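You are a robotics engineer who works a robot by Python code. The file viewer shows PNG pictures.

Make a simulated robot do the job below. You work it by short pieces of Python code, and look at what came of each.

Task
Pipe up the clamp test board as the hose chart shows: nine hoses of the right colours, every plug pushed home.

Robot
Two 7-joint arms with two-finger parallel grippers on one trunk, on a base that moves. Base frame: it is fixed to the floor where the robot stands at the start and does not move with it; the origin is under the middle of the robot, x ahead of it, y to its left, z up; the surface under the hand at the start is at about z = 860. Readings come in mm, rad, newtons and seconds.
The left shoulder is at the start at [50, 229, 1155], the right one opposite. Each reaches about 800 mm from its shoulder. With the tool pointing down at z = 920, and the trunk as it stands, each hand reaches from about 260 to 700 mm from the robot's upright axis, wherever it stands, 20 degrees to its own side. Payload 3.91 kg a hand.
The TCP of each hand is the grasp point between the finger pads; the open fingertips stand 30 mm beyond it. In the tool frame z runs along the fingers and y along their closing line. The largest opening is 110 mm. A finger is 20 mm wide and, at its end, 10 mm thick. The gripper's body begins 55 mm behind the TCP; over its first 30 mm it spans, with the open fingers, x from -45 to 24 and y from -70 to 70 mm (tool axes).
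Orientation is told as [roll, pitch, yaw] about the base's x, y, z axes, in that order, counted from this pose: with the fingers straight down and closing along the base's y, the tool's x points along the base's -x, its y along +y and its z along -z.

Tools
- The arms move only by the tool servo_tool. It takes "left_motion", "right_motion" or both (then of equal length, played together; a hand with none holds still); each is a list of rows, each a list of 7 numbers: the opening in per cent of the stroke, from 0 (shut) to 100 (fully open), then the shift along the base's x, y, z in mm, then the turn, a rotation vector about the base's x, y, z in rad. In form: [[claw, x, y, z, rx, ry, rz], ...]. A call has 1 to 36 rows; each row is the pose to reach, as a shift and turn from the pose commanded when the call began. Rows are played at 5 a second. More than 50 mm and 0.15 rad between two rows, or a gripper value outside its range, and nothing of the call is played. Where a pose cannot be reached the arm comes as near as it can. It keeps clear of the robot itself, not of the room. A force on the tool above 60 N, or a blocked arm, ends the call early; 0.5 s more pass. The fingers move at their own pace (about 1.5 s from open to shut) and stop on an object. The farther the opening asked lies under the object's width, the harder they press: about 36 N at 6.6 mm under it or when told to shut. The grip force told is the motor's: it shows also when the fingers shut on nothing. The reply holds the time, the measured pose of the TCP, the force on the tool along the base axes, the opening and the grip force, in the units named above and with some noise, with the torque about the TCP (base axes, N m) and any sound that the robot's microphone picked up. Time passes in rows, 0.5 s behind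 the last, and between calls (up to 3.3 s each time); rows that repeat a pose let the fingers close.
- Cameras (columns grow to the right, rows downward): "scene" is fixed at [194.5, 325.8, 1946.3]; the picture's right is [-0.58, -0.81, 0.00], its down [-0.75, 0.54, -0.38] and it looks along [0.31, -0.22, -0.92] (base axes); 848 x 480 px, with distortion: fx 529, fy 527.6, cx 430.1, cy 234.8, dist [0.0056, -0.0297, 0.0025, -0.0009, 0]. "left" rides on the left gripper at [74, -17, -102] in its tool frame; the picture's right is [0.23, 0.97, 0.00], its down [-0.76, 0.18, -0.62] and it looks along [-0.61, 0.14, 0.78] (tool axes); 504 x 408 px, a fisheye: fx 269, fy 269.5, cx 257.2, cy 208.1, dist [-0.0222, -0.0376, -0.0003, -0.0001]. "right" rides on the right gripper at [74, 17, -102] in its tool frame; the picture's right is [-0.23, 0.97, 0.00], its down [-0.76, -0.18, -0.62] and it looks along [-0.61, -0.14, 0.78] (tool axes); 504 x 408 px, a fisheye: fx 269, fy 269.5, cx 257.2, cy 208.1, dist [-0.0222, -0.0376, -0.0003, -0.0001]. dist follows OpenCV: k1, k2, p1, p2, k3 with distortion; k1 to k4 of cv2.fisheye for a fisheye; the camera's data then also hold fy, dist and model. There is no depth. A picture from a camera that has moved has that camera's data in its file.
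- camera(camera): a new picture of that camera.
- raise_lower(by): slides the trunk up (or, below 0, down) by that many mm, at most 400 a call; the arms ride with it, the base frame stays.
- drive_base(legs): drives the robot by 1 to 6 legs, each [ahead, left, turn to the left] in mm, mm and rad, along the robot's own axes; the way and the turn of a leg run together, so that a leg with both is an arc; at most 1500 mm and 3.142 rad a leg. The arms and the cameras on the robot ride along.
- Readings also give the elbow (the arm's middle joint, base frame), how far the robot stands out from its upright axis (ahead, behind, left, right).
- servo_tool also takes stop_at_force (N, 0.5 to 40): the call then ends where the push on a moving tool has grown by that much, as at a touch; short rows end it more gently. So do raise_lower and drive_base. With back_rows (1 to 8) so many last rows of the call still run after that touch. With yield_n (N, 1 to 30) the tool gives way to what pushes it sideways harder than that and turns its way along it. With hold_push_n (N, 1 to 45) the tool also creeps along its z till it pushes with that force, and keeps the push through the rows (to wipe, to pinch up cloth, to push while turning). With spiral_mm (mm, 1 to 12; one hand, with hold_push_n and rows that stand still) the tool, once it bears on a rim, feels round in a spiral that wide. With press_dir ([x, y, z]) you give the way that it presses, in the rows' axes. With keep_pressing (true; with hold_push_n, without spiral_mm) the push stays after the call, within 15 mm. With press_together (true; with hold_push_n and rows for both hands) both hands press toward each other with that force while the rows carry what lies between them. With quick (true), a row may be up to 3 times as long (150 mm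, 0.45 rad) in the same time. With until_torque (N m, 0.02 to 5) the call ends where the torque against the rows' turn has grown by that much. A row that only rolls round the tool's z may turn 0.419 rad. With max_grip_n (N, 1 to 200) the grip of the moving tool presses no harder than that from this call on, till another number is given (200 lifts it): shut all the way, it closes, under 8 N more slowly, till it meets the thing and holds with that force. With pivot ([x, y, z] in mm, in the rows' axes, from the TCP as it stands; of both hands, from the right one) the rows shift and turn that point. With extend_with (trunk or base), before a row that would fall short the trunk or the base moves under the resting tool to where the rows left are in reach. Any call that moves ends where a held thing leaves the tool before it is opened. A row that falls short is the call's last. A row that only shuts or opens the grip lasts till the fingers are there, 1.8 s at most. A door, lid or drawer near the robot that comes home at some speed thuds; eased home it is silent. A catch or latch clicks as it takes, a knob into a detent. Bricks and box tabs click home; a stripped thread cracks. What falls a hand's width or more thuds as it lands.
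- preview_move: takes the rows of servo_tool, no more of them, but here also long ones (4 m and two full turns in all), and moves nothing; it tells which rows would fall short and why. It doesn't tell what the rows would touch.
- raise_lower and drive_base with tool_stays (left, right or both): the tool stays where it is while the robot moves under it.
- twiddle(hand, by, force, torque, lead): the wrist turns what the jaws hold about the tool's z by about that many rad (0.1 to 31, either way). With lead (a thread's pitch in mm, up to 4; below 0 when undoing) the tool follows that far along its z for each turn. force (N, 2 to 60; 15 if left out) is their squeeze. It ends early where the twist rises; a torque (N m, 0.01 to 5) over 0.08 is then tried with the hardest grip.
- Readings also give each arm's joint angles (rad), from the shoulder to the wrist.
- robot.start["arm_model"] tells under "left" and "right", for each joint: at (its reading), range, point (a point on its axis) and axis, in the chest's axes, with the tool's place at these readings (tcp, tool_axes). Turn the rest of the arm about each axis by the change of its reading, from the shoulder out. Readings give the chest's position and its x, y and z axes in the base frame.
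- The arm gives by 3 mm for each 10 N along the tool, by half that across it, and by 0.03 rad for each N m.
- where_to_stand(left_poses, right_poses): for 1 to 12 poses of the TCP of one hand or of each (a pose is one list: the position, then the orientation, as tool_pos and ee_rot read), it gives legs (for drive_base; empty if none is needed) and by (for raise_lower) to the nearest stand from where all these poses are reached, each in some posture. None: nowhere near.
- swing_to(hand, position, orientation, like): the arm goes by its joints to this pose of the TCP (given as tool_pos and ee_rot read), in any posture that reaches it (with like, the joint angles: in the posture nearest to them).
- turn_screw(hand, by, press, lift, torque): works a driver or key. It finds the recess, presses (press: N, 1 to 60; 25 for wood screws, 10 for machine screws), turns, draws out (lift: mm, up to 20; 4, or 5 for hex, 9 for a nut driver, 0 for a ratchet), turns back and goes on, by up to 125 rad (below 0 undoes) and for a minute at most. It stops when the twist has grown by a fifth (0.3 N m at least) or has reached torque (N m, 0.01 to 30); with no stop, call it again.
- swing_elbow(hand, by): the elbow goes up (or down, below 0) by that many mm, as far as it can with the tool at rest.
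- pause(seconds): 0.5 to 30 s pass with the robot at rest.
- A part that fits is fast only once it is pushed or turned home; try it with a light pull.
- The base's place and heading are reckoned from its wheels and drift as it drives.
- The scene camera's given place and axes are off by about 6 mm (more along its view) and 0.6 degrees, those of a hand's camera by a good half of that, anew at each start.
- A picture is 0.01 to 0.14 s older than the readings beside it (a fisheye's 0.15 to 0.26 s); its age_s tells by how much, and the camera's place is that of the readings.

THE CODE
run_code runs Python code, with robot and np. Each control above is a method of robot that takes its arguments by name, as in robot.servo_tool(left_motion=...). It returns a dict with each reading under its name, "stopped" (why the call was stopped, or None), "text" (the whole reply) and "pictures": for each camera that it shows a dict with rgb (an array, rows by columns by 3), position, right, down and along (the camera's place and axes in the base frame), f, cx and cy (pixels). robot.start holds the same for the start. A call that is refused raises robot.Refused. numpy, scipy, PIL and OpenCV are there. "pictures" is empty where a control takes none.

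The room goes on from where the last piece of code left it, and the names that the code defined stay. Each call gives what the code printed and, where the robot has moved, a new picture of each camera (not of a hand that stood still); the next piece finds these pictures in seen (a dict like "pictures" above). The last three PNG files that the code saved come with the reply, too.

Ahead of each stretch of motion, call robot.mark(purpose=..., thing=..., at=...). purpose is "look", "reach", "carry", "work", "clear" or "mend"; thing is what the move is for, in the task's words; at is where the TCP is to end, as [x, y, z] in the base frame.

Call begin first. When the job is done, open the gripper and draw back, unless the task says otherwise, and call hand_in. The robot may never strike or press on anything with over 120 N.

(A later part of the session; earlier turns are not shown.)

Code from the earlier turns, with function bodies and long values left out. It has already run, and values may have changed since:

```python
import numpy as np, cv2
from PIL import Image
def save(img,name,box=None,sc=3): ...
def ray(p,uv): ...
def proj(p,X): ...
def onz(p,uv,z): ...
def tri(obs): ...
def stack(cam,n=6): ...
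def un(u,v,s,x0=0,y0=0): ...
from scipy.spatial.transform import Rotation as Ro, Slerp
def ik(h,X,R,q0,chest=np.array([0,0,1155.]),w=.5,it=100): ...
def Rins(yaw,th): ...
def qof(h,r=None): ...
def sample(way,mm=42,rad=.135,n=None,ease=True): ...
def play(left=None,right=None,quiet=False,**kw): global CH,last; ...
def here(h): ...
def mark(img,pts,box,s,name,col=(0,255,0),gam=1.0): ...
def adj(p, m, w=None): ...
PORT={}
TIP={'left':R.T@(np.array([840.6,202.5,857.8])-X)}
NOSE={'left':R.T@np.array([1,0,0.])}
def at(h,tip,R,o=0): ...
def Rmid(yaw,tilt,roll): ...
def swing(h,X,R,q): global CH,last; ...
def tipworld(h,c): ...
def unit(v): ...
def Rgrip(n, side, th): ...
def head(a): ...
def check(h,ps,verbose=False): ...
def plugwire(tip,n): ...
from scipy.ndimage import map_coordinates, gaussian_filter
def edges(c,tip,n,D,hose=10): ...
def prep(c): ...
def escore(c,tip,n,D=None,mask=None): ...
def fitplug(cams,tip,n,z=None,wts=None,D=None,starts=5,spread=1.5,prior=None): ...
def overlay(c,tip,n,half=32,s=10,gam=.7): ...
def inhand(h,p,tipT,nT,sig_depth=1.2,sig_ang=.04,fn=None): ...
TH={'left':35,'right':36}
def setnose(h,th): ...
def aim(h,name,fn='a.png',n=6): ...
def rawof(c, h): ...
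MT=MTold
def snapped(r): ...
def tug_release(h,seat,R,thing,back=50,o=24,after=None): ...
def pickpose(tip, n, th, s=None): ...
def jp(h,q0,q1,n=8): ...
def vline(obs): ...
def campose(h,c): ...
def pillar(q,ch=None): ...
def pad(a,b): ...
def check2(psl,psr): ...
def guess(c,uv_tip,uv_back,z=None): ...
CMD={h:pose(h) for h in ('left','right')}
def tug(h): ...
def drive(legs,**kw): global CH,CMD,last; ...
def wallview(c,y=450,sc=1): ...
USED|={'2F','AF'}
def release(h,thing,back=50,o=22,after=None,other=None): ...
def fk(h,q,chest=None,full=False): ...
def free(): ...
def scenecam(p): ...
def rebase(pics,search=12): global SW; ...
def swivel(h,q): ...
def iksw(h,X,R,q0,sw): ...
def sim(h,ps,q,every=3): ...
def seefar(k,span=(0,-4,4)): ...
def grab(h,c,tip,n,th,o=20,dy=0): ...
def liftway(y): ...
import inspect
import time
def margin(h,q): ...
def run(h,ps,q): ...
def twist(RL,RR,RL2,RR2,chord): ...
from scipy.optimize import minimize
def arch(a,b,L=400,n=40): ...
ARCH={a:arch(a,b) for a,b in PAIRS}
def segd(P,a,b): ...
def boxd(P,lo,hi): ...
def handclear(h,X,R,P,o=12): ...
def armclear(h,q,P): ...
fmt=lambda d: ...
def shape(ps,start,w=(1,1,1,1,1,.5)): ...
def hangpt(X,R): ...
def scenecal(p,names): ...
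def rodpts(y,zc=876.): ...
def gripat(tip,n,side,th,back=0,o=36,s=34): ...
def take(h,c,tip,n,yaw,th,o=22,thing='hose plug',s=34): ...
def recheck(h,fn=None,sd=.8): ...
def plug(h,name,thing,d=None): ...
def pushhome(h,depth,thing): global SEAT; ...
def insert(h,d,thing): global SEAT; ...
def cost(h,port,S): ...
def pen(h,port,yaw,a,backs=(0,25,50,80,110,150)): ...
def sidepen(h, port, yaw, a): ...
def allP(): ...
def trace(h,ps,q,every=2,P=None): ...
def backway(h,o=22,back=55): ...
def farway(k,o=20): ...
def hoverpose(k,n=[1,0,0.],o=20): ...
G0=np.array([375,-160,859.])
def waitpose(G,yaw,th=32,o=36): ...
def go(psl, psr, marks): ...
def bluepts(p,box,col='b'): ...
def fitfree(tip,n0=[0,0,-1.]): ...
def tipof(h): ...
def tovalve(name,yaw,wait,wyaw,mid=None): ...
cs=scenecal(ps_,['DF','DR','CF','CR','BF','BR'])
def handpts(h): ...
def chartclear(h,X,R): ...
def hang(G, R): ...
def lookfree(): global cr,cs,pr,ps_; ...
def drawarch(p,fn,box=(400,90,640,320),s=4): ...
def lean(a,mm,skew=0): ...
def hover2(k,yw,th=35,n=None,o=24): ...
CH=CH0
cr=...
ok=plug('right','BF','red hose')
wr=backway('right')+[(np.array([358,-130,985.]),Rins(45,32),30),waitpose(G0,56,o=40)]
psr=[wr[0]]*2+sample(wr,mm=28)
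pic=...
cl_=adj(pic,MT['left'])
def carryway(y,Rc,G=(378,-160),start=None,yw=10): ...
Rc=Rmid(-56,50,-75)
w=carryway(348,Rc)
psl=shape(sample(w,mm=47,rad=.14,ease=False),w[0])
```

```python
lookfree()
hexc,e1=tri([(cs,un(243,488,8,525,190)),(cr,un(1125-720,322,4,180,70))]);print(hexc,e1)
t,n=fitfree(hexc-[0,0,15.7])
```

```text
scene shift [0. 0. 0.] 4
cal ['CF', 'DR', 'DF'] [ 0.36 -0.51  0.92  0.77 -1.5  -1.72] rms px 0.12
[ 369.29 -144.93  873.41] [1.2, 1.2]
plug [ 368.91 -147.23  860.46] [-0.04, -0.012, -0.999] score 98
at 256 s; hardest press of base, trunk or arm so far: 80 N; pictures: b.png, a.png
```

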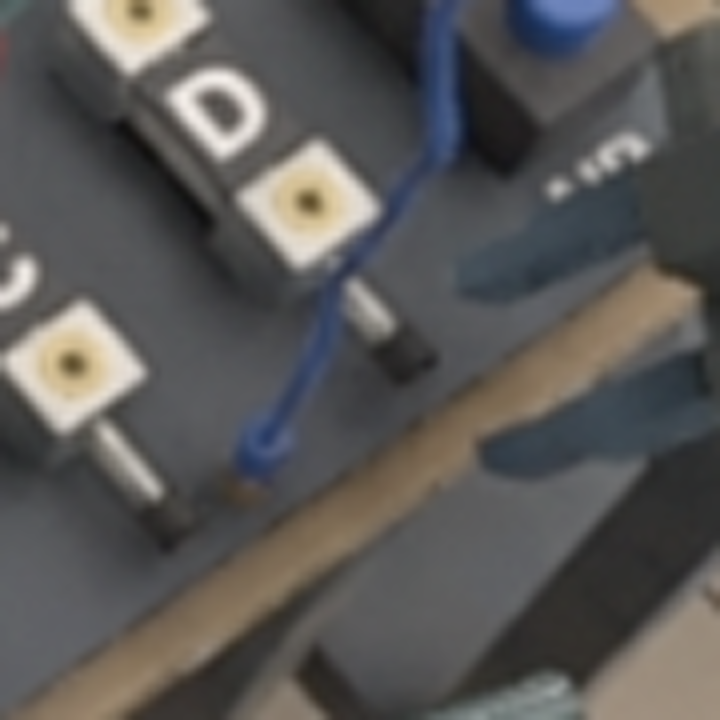

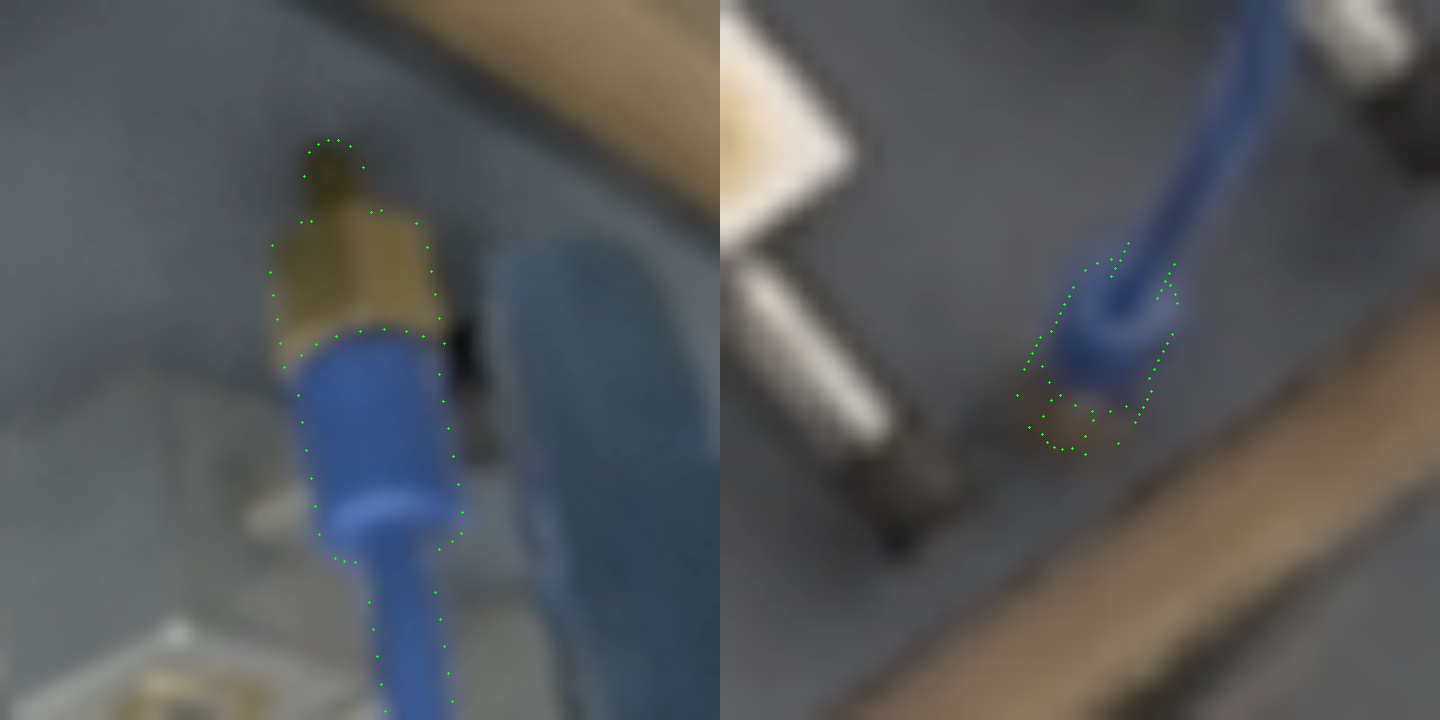

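```python
tp=t+unit(t-cr['position'])*.8
pic=take('right',cr,tp,unit([-.03,-.012,-1]),58,32,24,'blue hose',s=35)
lean('4F',10,10)
pl=stack('left',3);cl=adj(pl,MT['left']);ps_=stack('scene',3)
def draw(c,img,box,s):
    im=mark(img,[[np.nan,np.nan]],box,s,None,gam=.8)
    for a in ARCH:
        if a in USED:
            for u,v in (proj(c,ARCH[a])-box[:2]+.5)*s-.5:
                if np.isfinite(u+v) and abs(u)+abs(v)<9000: cv2.circle(im,(int(u),int(v)),2,(0,255,0),-1)
    return im
Image.fromarray(np.hstack([draw(cs,ps_['rgb'],(420,100,620,300),4),draw(cl,pl['rgb'],(0,0,260,200),4)])).save('b.png')
```

```text
move [ 25.1   55.83 -30.12] turn [-0.88  1.71  2.08]
None [363.9, -156.6, 913.1] [1.1, 0.4, 0.4]
t 260.2 stopped: None
right [ 363.7 -156.6  913.1] F [0.2, 0.1, -0.1] T [-0.01, 0.0, 0.03] w 11.8 g 36.0 q [ 1.73  0.11 -1.89  2.18 -2.06  0.88 -2.15] el [ 355. -520. 1176.]
  >> right joints allow a turn about the tool's z of: [5.585, -2.094]
  >> hardest press of base, trunk or arm so far: 80 N
  >> stops so far: 1
in hand [17.05  0.78 51.17] angle 32.1 ny -0.001 shift [-0.5   0.78 -0.51] score 34.6
at 260 s; hardest press of base, trunk or arm so far: 80 N; pictures: scene, right, a.png, b.png
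```

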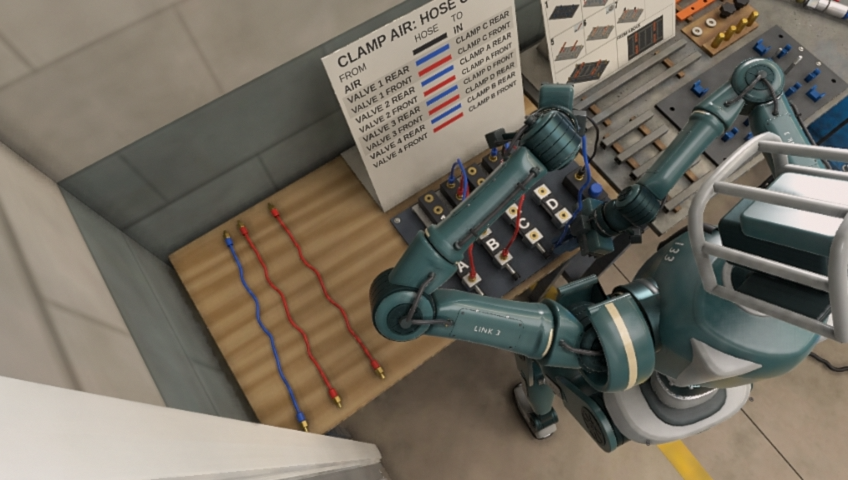

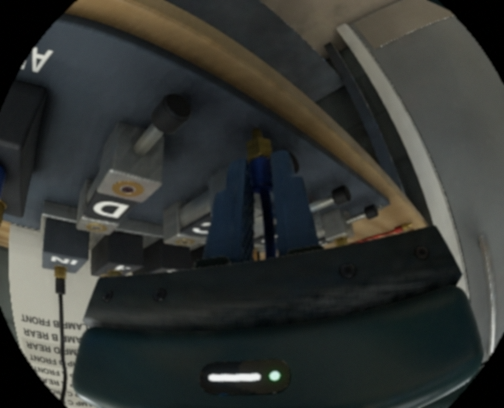

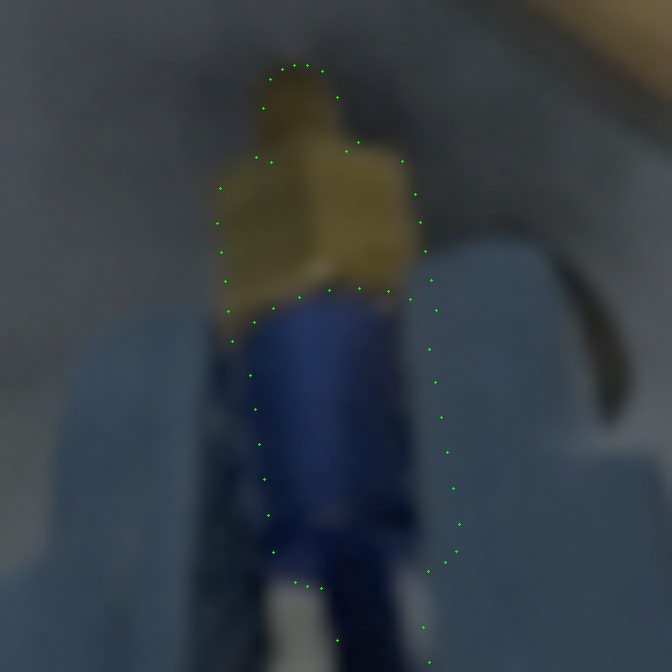

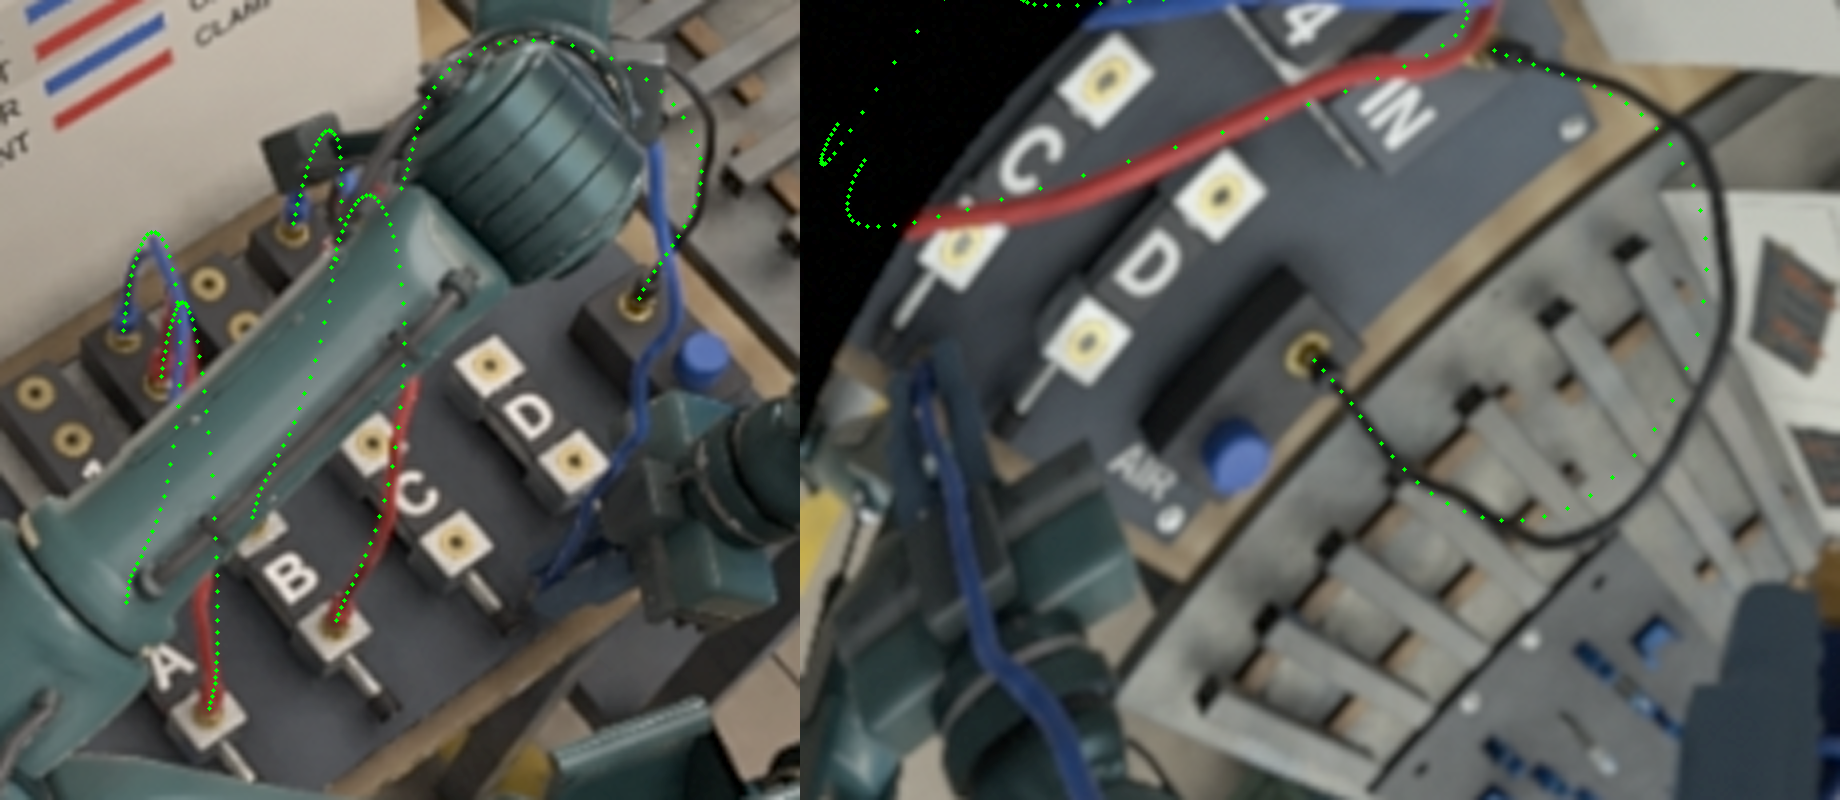

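```python
def sdbox(T,lo,hi,r=4):
    c=(np.array(lo)+hi)/2;d=T-c;e=np.abs(d)-((np.array(hi)-lo)/2-r);o=np.maximum(e,0);no=np.linalg.norm(o,axis=1)
    g=np.where(no[:,None]>0,o/np.maximum(no,1e-9)[:,None],np.eye(3)[e.argmax(1)])*np.sign(d)
    return no+np.minimum(e.max(1),0)-r,g
def sdcap(T,a,b,r):
    a=np.array(a,float);b=np.array(b,float);t=np.clip((T-a)@(b-a)/((b-a)@(b-a)),0,1);d=T-a-t[:,None]*(b-a);n=np.linalg.norm(d,axis=1);return n-r,d/n[:,None]
def shapes(h,T,el):
    cy=-17 if h=='left' else 17
    return [sdbox(T,[-10,-20,-56],[10,20,30]),sdbox(T,[-45,-55,-100],[24,55,-55],8),sdcap(T,[0,0,-110],[0,0,-190],37),sdcap(T,[20,cy/2,-140],[74,cy,-120],9),sdbox(T,[58,cy-19,-132],[96,cy+19,-96],6),sdcap(T,[0,0,-190],el,30)]
class Rod:
    def __init__(s,a):
        P=ARCH[a][2:-2];s.P0=np.r_[[P[0]-[0,0,10]],P,[P[-1]-[0,0,10]]];s.P=s.P0.copy();s.l=np.linalg.norm(np.diff(s.P0,axis=0),axis=1);s.F=0;s.F=s.el(s.P0)[1]
    def el(s,P):
        d=np.diff(P,axis=0);n=np.linalg.norm(d,axis=1);k=d[1:]/s.l[1:,None]-d[:-1]/s.l[:-1,None];B=2500/10.
        E=.5*B*(k**2).sum()+.5*8*((n-s.l)**2).sum();gd=8*((n-s.l)/n)[:,None]*d;gd[1:]+=B*k/s.l[1:,None];gd[:-1]-=B*k/s.l[:-1,None]
        g=np.zeros_like(P);g[1:]+=gd;g[:-1]-=gd;return E-(s.F*P).sum(),g-s.F
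    def step(s,h,X,R,el):
        elT=(el-X)@R
        def f(x):
            P=s.P.copy();P[2:-2]=x.reshape(-1,3);E,g=s.el(P);T=(P-X)@R;s.f=np.zeros(3);s.hit=[]
            for i,(d,n) in enumerate(shapes(h,T,elT)):
                p_=np.maximum(4-d,0);E+=.5*1.5*(p_**2).sum();gg=-1.5*p_[:,None]*(n@R.T);g=g+gg;s.f+=gg.sum(0)
                if p_.max()>.02: s.hit.append('FBNSCA'[i])
            return E,g[2:-2].ravel()
        r=minimize(f,s.P[2:-2].ravel(),jac=True,method='L-BFGS-B',options=dict(maxiter=400));s.P[2:-2]=r.x.reshape(-1,3);f(r.x)
    def rep(s):
        d=np.diff(s.P,axis=0);d/=np.linalg.norm(d,axis=1)[:,None];return 'd%.0f R%.0f F%.1f %s'%(np.linalg.norm(s.P-s.P0,axis=1).max(),10/np.linalg.norm(np.diff(d,axis=0),axis=1).max(),np.linalg.norm(s.f),''.join(s.hit))
def rodsim(h,ways,names,q):
    rods={a:Rod(a) for a in names};out=[]
    for w in ways:
        fm=0
        for X,R,o in sample(w,mm=4,rad=.03,ease=False):
            q,e=ik(h,X,R,q,CH);el=fk(h,q,CH,True)[2][3]
            for rd in rods.values():
                if min(d.min() for d,_ in shapes(h,(rd.P-X)@R,(el-X)@R))<8 or np.abs(rd.P-rd.P0).max()>1: rd.step(h,X,R,el);fm=max(fm,np.linalg.norm(rd.f))
                else: rd.f=np.zeros(3);rd.hit=[]
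        out.append('max F %.1f | '%fm+'; '.join(a+' '+rd.rep() for a,rd in rods.items()))
    return out,rods
def slotway(nm,yw,lat):
    RL=Rins(yw,35);b=-head(yw);l=head(yw+90);up=np.array([0,0,1.]);P=PORT[nm]
    return [at('left',P+b*45+l*lat+up*200,Rmid(yw-8,37,-8)),at('left',P+b*15+l*lat+up*75,RL),at('left',P+b*3+l*lat*.6+up*30,RL),at('left',P+up*12,RL)]
t0=time.time()
for yw,lat in ((-38,0),(-28,0),(-28,-25),(-18,-15),(-18,10)):
    w=slotway('3R',yw,lat);seat=at('left',PORT['3R']-[0,0,12],w[-1][1]);q,_,_,_,_=run('left',sample([here('left'),w[0]]),qof('left'))
    out,rods=rodsim('left',[w+[seat],[seat,(seat[0]-seat[1][:,2]*55,seat[1],0),(seat[0]-seat[1][:,2]*70+[0,0,190],seat[1],0)]],['2R','2F','4R','4F'],q)
    print(yw,lat,'%.0fs'%(time.time()-t0));[print('   ',o) for o in out]
```

```text
-38 0 31s
    max F 2.5 | 2R d58 R33 F2.5 BA; 2F d27 R68 F0.9 BNA; 4R d12 R73 F0.3 C; 4F d0 R87 F0.0 
    max F 2.2 | 2R d0 R66 F0.0 ; 2F d0 R78 F0.0 ; 4R d0 R74 F0.0 ; 4F d0 R87 F0.0 
-28 0 63s
    max F 2.4 | 2R d66 R30 F2.4 B; 2F d29 R63 F1.1 B; 4R d29 R62 F1.0 NC; 4F d0 R87 F0.0 
    max F 2.3 | 2R d0 R66 F0.0 ; 2F d0 R78 F0.0 ; 4R d1 R74 F0.0 ; 4F d0 R87 F0.0 
-28 -25 96s
    max F 1.1 | 2R d15 R66 F0.3 B; 2F d29 R63 F1.1 B; 4R d29 R62 F1.0 NC; 4F d0 R87 F0.0 
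    max F 1.2 | 2R d1 R66 F0.0 ; 2F d0 R78 F0.0 ; 4R d0 R74 F0.0 ; 4F d0 R87 F0.0 
-18 -15 134s
    max F 1.1 | 2R d7 R66 F0.1 B; 2F d21 R78 F0.6 B; 4R d41 R60 F1.1 NC; 4F d0 R87 F0.0 
    max F 1.1 | 2R d0 R66 F0.0 ; 2F d0 R78 F0.0 ; 4R d0 R74 F0.0 ; 4F d0 R87 F0.0 
-18 10 178s
    max F 1.5 | 2R d7 R66 F0.1 B; 2F d35 R46 F1.5 B; 4R d41 R60 F1.1 NC; 4F d0 R87 F0.0 
    max F 1.5 | 2R d0 R66 F0.0 ; 2F d0 R78 F0.0 ; 4R d0 R74 F0.0 ; 4F d0 R87 F0.0
at 260 s; hardest press of base, trunk or arm so far: 80 N; pictures: none, as the robot has not moved
```

```python
w=slotway('3R',-20,-20);wl=[here('left')]+w
psl=sample(wl[:2],ease=False);psl=sample(wl,mm=42)
p1=sample(wl[:2],mm=42,ease=False);p2=sample(wl[1:],mm=28,ease=True);psl=[(.5*(p1[0][0]+CMD['left'][0]),Slerp([0,1],Ro.from_matrix([CMD['left'][1],p1[0][1]]))(.5).as_matrix(),0)]+p1+p2[1:]
RR=Rins(45,TH['right']);wr=[here('right'),at('right',tipof('right')+[2,0,55],CMD['right'][1]),at('right',PORT['DF']+[-10,8,36],RR),at('right',PORT['DF']+[0,0,12],RR)];psr=sample(wr,n=14)
q=trace('left',psl,qof('left'),3)
ok=check('left',psl+[at('left',PORT['3R']-[0,0,24],w[-1][1])])&check('right',psr+[at('right',PORT['DF']-[0,0,24],RR)])&check2(psl,psr)
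if ok:
    robot.mark(purpose='carry',thing='blue hose',at=list(map(float,psl[-1][0])))
    r=play(psl+[psl[-1]],psr);tl,nl,i1=recheck('left');tr,nr,i2=recheck('right');Image.fromarray(np.hstack([i1,i2])).save('c.png')
    dl,pl,cl=aim('left','3R','a.png');dr,pr,cr=aim('right','DF','b.png')
```

```text
0 [ 494. -140. 1242.] [ 2.2   1.11 -1.38  2.16  1.84 -1.23 -0.74] e0 m0.35 dq0.06 el [ 376.  244. 1228.] fing 131
  3 [ 507. -131. 1224.] [ 2.2   1.13 -1.43  2.2   1.74 -1.25 -0.38] e0 m0.32 dq0.14 el [ 374.  247. 1226.] fing 110
  6 [ 521. -121. 1203.] [ 2.2   1.12 -1.49  2.22  1.65 -1.3   0.03] e0 m0.30 dq0.13 el [ 376.  246. 1226.] fing 86
  9 [ 536. -110. 1182.] [ 2.19  1.1  -1.54  2.2   1.6  -1.37  0.41] e0 m0.31 dq0.12 el [ 381.  241. 1227.] fing 63
  12 [ 551.  -99. 1160.] [ 2.17  1.08 -1.59  2.15  1.59 -1.42  0.75] e0 m0.36 dq0.11 el [ 387.  236. 1226.] fing 42
  15 [ 570. -110. 1074.] [ 2.01  1.05 -1.72  2.21  1.34 -1.32  1.05] e0 m0.30 dq0.08 el [ 406.  226. 1204.] fing -9
  18 [ 591. -109. 1002.] [ 1.85  1.03 -1.81  2.19  1.13 -1.21  1.17] e0 m0.33 dq0.07 el [ 417.  220. 1179.] neck -33
  20 [602. -97. 973.] [ 1.8   1.06 -1.85  2.16  1.06 -1.14  1.16] e0 m0.35 dq0.02 el [ 414.  226. 1167.] neck -24
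left 22 rows; err 0.0 pillar 206 elbow z min 1153 end q [ 1.72  1.05 -1.89  2.15  0.95 -1.09  1.21] el [ 418.  223. 1153.] | every row is in reach
right 15 rows; err 0.0 pillar 1000000000 elbow z min 1179 end q [ 1.74  0.29 -1.9   2.21 -2.12  0.92 -2.05] el [ 334. -572. 1179.] | every row is in reach
21 every row is in reach
t 264.7 stopped: None
left [599.  -98.1 975. ] F [-0.1, 0.3, 0.5] T [-0.02, 0.04, -0.02] w 12.2 g 36.0 q [ 1.83  1.06 -1.89  2.16  1.07 -1.13  1.16] el [ 408.  224. 1171.]
right [ 408.9 -213.   957.6] F [0.5, -0.3, -0.1] T [0.01, -0.01, -0.01] w 11.8 g 36.0 q [ 1.83  0.3  -1.85  2.22 -1.99  0.93 -2.09] el [ 327. -572. 1205.]
  >> left joints allow a turn about the tool's z of: [4.363, -1.92]
  >> right joints allow a turn about the tool's z of: [5.934, -2.269]
  >> hardest press of base, trunk or arm so far: 80 N
  >> stops so far: 1
in hand [15.09 -0.62 51.49] angle 35.7 ny 0.007 shift [ 0.6  -0.52 -0.17] score 39.3
in hand [16.75 -0.31 52.03] angle 31.6 ny 0.019 shift [-0.3  -0.31  0.86] score 35.3
cal ['1R', '1F', '3R', '3F'] [ 0.64 -2.18 -0.23 -0.02 -0.54 -4.26] rms px 0.12
port-tip [  0.8    2.82 -13.17] score 0.97 model [  0.8    2.69 -13.17] nose [-0.004, -0.001, -1.0] cam-CMD [-1.13  0.06  1.41]
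cal ['CF', 'DR', 'DF'] [ 0.75 -0.56  1.    0.71 -0.49 -0.3 ] rms px 0.12
port-tip [ -0.42  -0.65 -10.89] score 0.89 model [ -0.29  -0.52 -10.89] nose [-0.001, -0.0, -1.0] cam-CMD [-0.48  1.12 -2.19]
at 265 s; hardest press of base, trunk or arm so far: 80 N; pictures: scene, right, left, c.png, a.png, b.png
```

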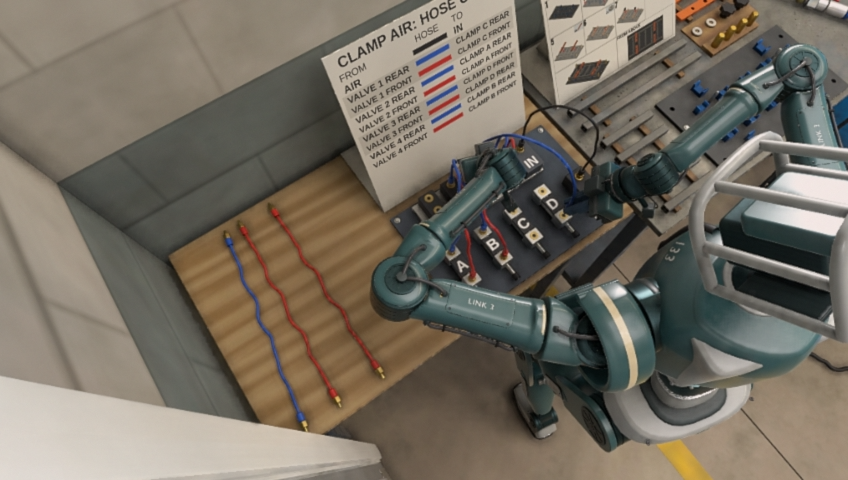

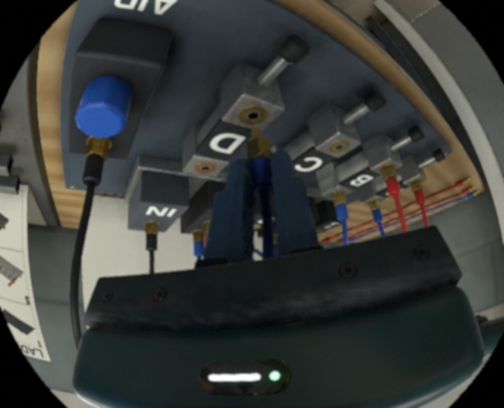

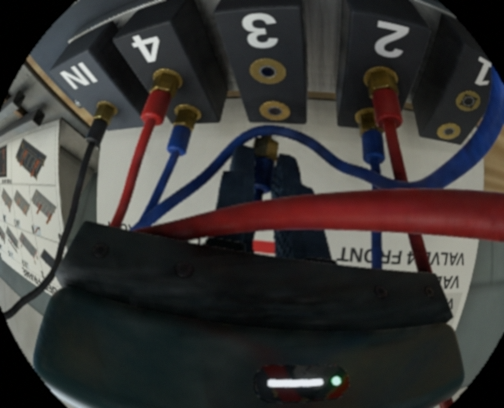

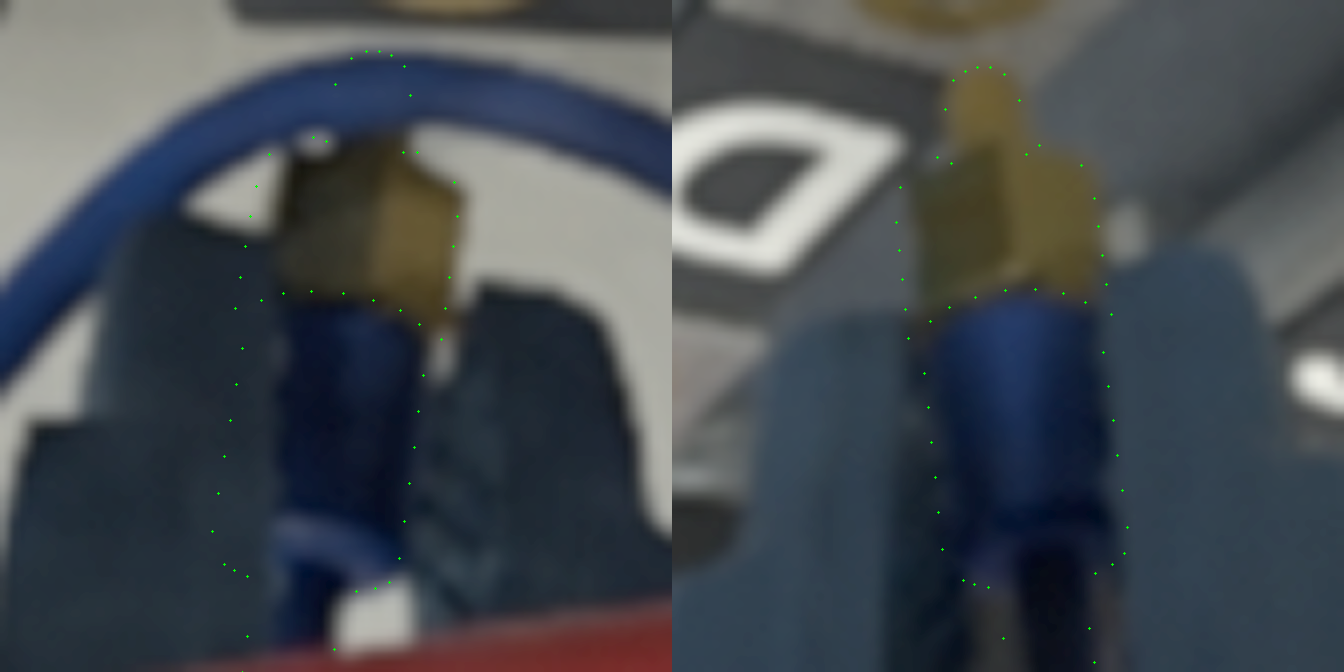

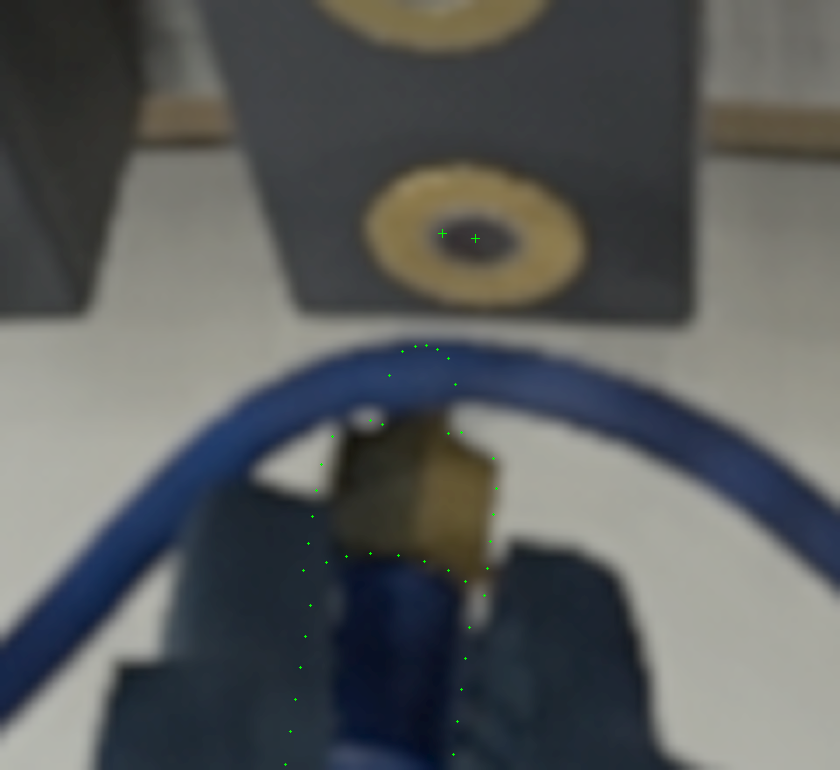

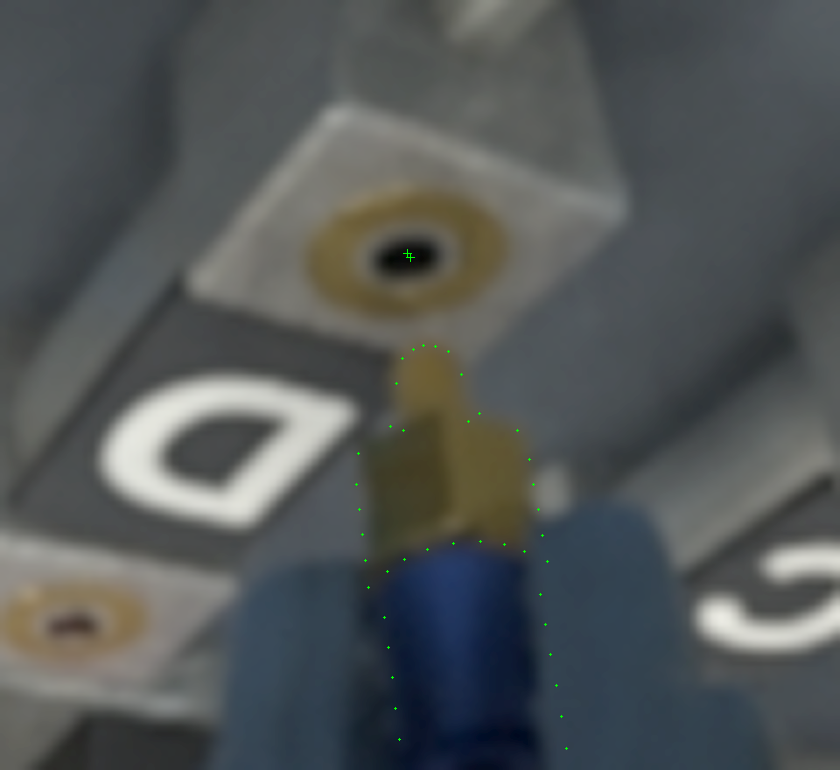

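```python
save((255*(pl['rgb']/255.)**.7).astype(np.uint8),'a.png',(60,40,504,290),4)
save((255*(pr['rgb']/255.)**.7).astype(np.uint8),'b.png',(130,150,420,290),6)
ps_=stack('scene',3);save(ps_['rgb'],'c.png',(420,110,620,300),6)
print(proj(cr,tipof('left')))
```

```text
[239.34 242.26]
at 265 s; hardest press of base, trunk or arm so far: 80 N; pictures: a.png, b.png, c.png
```

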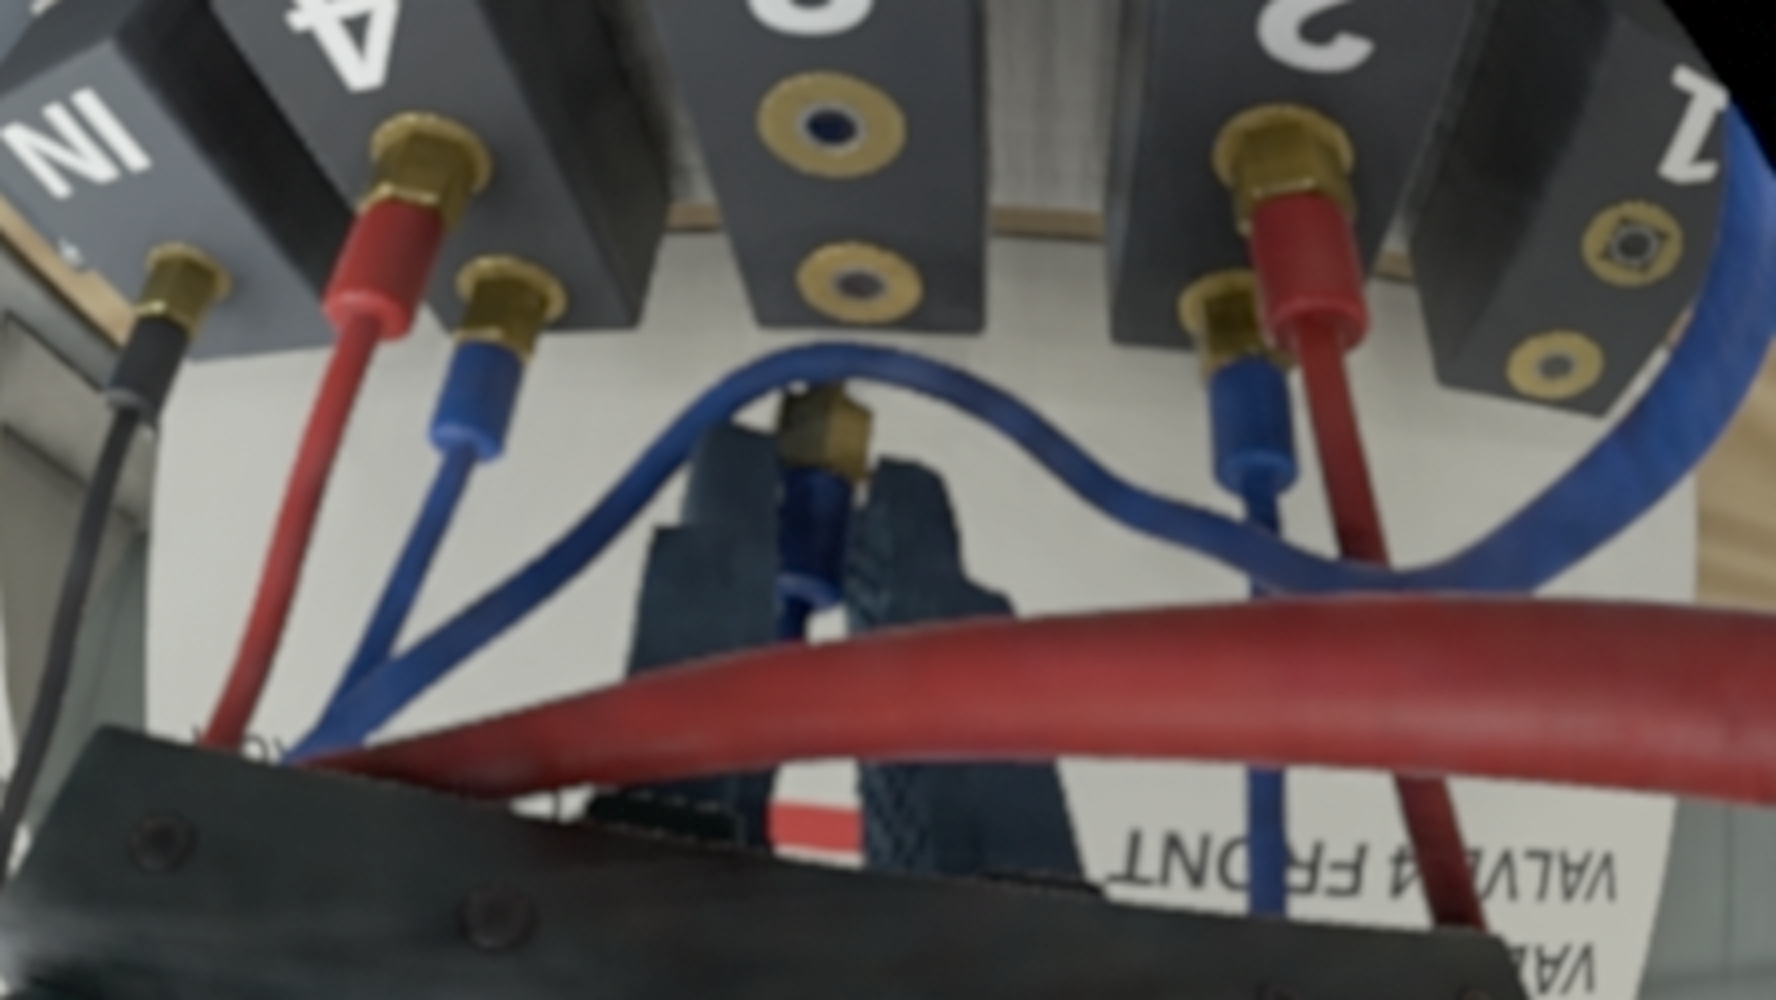

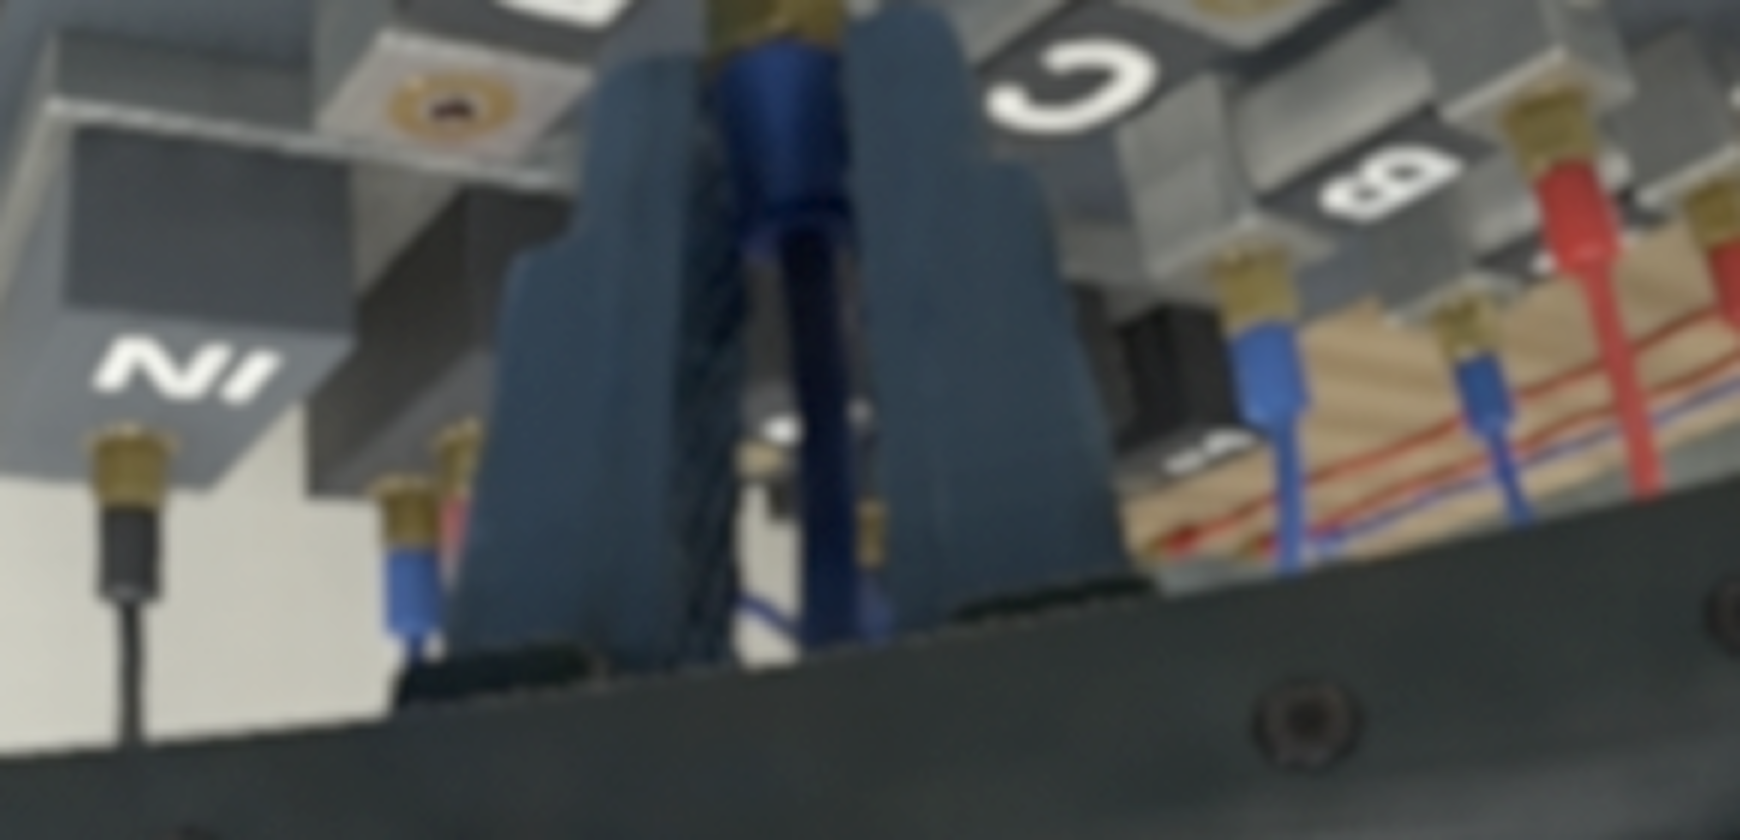

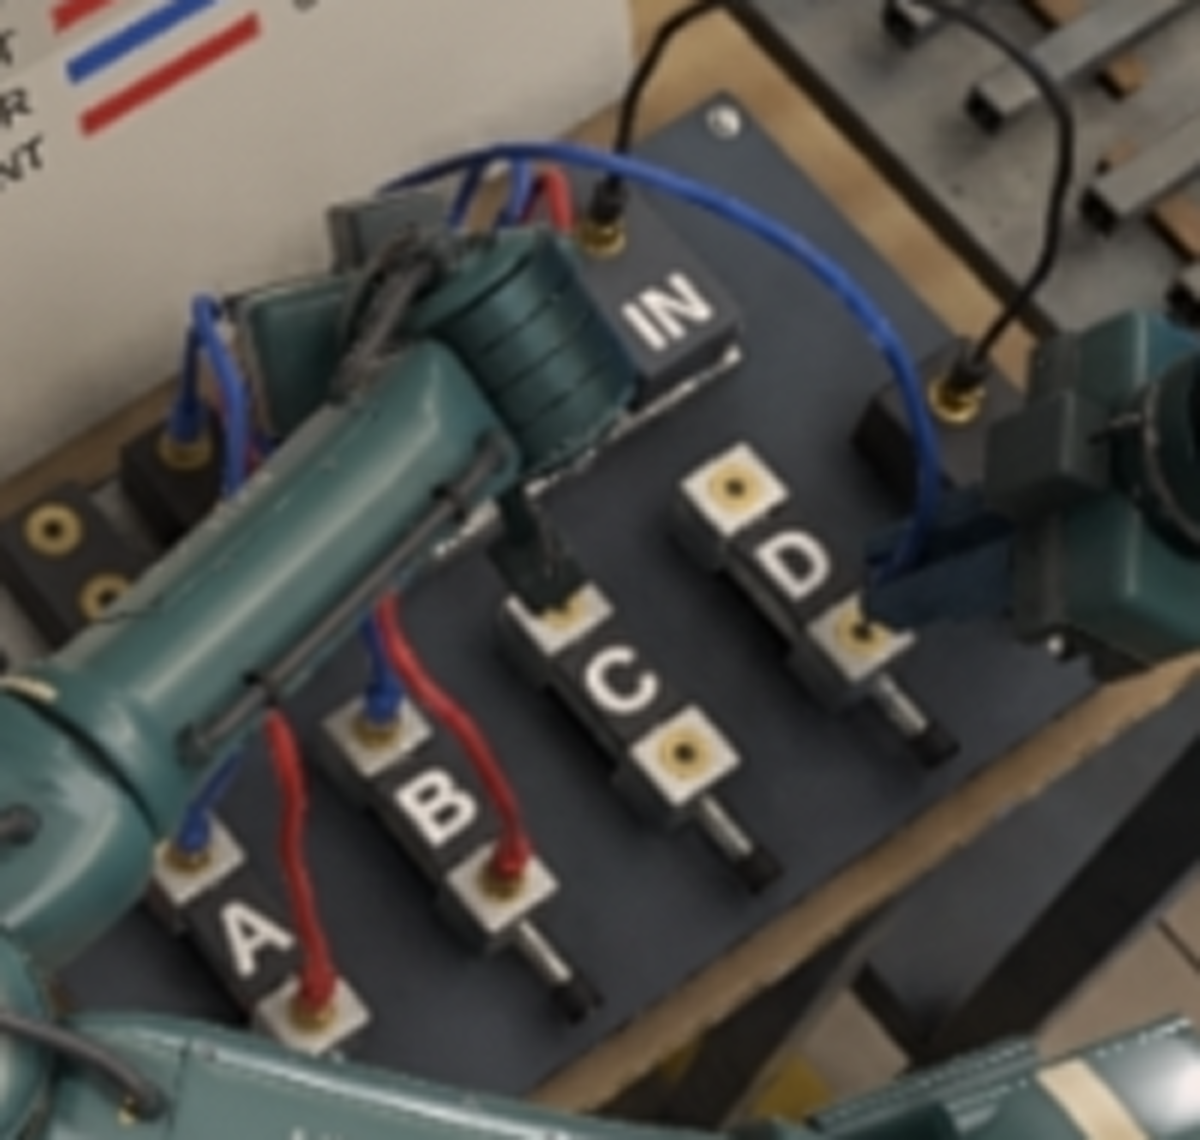

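```python
cur=np.array([(300,760),(400,682),(500,612),(600,530),(680,440),(740,388),(790,366),(840,358),(900,366),(960,388),(1040,440),(1130,502),(1220,540),(1300,578),(1420,598),(1520,560),(1620,480),(1700,380),(1745,270),(1750,170)],float)
cuv=(cur+.5)/4-.5+[60,40]
from scipy.interpolate import splprep,splev
tck,_=splprep(cuv.T,s=0);uu=np.linspace(0,1,200);D=np.array(splev(uu,tck)).T
tipL,RLw=tipworld('left',cl);print('tip',tipL,'cam',cl['position'],np.linalg.norm(tipL-cl['position']))
for uvr in (un(745,603,6,130,150),un(795,632,6,130,150)):
    rs=[tri([(cl,d),(cr,uvr)]) for d in D];i=int(np.argmin([r[1][0] for r in rs]));print('uv',D[i].round(),rs[i],'rel tip',rs[i][0]-tipL,'dist',np.linalg.norm(rs[i][0]-cl['position']))
img=pl['rgb'].astype(float);bl=(img[...,2]-img[...,0])/(img.sum(2)+30)
def width(p,tn,ch=bl):
    nrm=np.array([-tn[1],tn[0]]);s=np.arange(-20,20.01,.1);v=map_coordinates(ch,[p[1]+s*nrm[1],p[0]+s*nrm[0]],order=1)
    c=v[195:206].mean();o=[]
    for side in (v[200:],v[200::-1]):
        k=np.argmax(side<c*.5);o.append(k*.1)
    return sum(o)
print('4R foot',width(np.array(un(440,520,4,60,40)),unit([-.5,.87,0])[:2]),np.linalg.norm(PORT['4R']+[0,0,48]-cl['position']))
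print('2R foot',width(np.array(un(1266,850,4,60,40)),np.array([0,1.])),np.linalg.norm(PORT['2R']+[0,0,85]-cl['position']))
for u in np.linspace(.06,.9,15):
    p=np.array(splev(u,tck));tn=np.array(splev(u,tck,der=1));tn/=np.linalg.norm(tn);w_=width(p,tn);d=5.0*269/w_;print(p.round(),'w %.1f d %.0f'%(w_,d),(cl['position']+ray(cl,p)*d).round())
```

```text
tip [ 617.37 -105.96  923.56] cam [ 485.92  -78.02 1015.4 ] 162.76752268967888
uv [315. 146.] (array([624.15, -77.33, 931.65]), [0.0, 0.0]) rel tip [ 6.78 28.64  8.09] dist 161.62585705802275
uv [290. 133.] (array([589.27, -89.25, 946.14]), [0.0, 0.0]) rel tip [-28.1   16.72  22.58] dist 124.91344447008898
4R foot 6.6000000000000005 166.77838291082364
2R foot 8.8 138.5075229926956
[157. 212.] w 17.8 d 76 [ 548. -119. 1000.]
[180. 196.] w 8.8 d 153 [ 614. -149.  972.]
[203. 178.] w 7.7 d 175 [ 634. -147.  952.]
[223. 158.] w 7.3 d 184 [ 640. -139.  934.]
[243. 138.] w 7.4 d 182 [ 634. -125.  921.]
[270. 129.] w 8.6 d 156 [ 613. -103.  928.]
[298. 136.] w 7.3 d 184 [640. -89. 915.]
[322. 151.] w 7.5 d 179 [641. -73. 925.]
[345. 167.] w 8.6 d 156 [624. -59. 944.]
[372. 178.] w 18.7 d 72 [549. -62. 985.]
code142:18: RuntimeWarning: divide by zero encountered in scalar divide
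  p=np.array(splev(u,tck));tn=np.array(splev(u,tck,der=1));tn/=np.linalg.norm(tn);w_=width(p,tn);d=5.0*269/w_;print(p.round(),'w %.1f d %.0f'%(w_,d),(cl['position']+ray(cl,p)*d).round())
[398. 188.] w 0.0 d inf [ inf  inf -inf]
[427. 186.] w 8.5 d 158 [616. -11. 955.]
[451. 172.] w 17.3 d 78 [545. -39. 983.]
[472. 152.] w 19.2 d 70 [533. -38. 983.]
[488. 128.] w 19.6 d 69 [526. -35. 980.]
at 265 s; hardest press of base, trunk or arm so far: 80 N; pictures: none, as the robot has not moved
```

```python
def shapes(h,T,el):
    cy=-17 if h=='left' else 17;t=TIP[h];n=NOSE[h]
    return [sdbox(T,[-10,-20,-56],[10,20,30]),sdbox(T,[-45,-55,-100],[24,55,-55],8),sdcap(T,[0,0,-110],[0,0,-190],37),sdcap(T,[20,cy/2,-140],[74,cy,-120],9),sdbox(T,[58,cy-19,-132],[96,cy+19,-96],6),sdcap(T,[0,0,-190],el,30),sdcap(T,t-n*3,t-n*12,3),sdcap(T,t-n*17,t-n*30,8)]
Rod.step.__code__
src=inspect.getsource(Rod.step).replace("'FBNSCA'","'FBNSCAPH'");import textwrap;exec(textwrap.dedent(src));Rod.step=step
def slotway(nm,yw,f1,l1,f2,l2,top=185):
    RL=Rins(yw,35);f=head(yw);l=head(yw+90);up=np.array([0,0,1.]);P=PORT[nm]
    return [at('left',P+f*f1+l*l1+up*top,RL),at('left',P+f*f2+l*l2+up*75,RL),at('left',P+f*f2*.6+l*l2*.6+up*28,RL),at('left',P+up*12,RL)]
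t0=time.time()
for args in ((-20,0,5,0,0),(-20,25,5,25,-5),(-20,25,5,10,-15),(-30,20,0,15,-15)):
    w=slotway('3R',*args);seat=at('left',PORT['3R']-[0,0,12],w[-1][1]);q,_,_,_,_=run('left',sample([here('left'),w[0]]),qof('left'))
    out,rods=rodsim('left',[w+[seat]],['2R','2F','4R','4F'],q)
    print(args,'%.0fs'%(time.time()-t0),out[0],'| to plug %.0f'%min(np.linalg.norm(rods[a].P[5:-5]-(PORT['3R']+[0,0,10]),axis=1).min() for a in ('4R','4F')))
    T=(rods['4R'].P-seat[0])@seat[1];print('    4R in tool',T[4:-4:5].round().tolist())
```

```text
(-20, 0, 5, 0, 0) 19s max F 1.5 | 2R d9 R66 F0.2 B; 2F d34 R49 F1.5 B; 4R d38 R61 F1.1 NC; 4F d0 R87 F0.0  | to plug 86
    4R in tool [[-43.0, -59.0, 7.0], [-71.0, -68.0, -34.0], [-79.0, -73.0, -82.0], [-54.0, -67.0, -124.0], [-10.0, -51.0, -135.0], [31.0, -28.0, -117.0], [65.0, -3.0, -90.0]]
(-20, 25, 5, 25, -5) 38s max F 1.1 | 2R d9 R66 F0.2 B; 2F d25 R78 F0.7 B; 4R d38 R61 F1.1 NC; 4F d0 R87 F0.0  | to plug 86
    4R in tool [[-43.0, -59.0, 7.0], [-71.0, -68.0, -34.0], [-79.0, -73.0, -82.0], [-54.0, -67.0, -124.0], [-10.0, -51.0, -135.0], [31.0, -28.0, -117.0], [65.0, -3.0, -90.0]]
(-20, 25, 5, 10, -15) 55s max F 1.1 | 2R d9 R66 F0.2 B; 2F d25 R78 F0.7 B; 4R d38 R61 F1.1 NC; 4F d0 R87 F0.0  | to plug 86
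    4R in tool [[-43.0, -59.0, 7.0], [-71.0, -68.0, -34.0], [-79.0, -73.0, -82.0], [-54.0, -67.0, -124.0], [-10.0, -51.0, -135.0], [31.0, -28.0, -117.0], [65.0, -3.0, -90.0]]
(-30, 20, 0, 15, -15) 77s max F 1.0 | 2R d16 R66 F0.3 B; 2F d28 R65 F1.0 B; 4R d39 R57 F1.0 C; 4F d0 R87 F0.0  | to plug 85
    4R in tool [[-50.0, -54.0, 12.0], [-74.0, -63.0, -31.0], [-78.0, -72.0, -80.0], [-52.0, -75.0, -122.0], [-6.0, -70.0, -137.0], [40.0, -58.0, -124.0], [75.0, -37.0, -96.0]]
at 265 s; hardest press of base, trunk or arm so far: 80 N; pictures: none, as the robot has not moved
```

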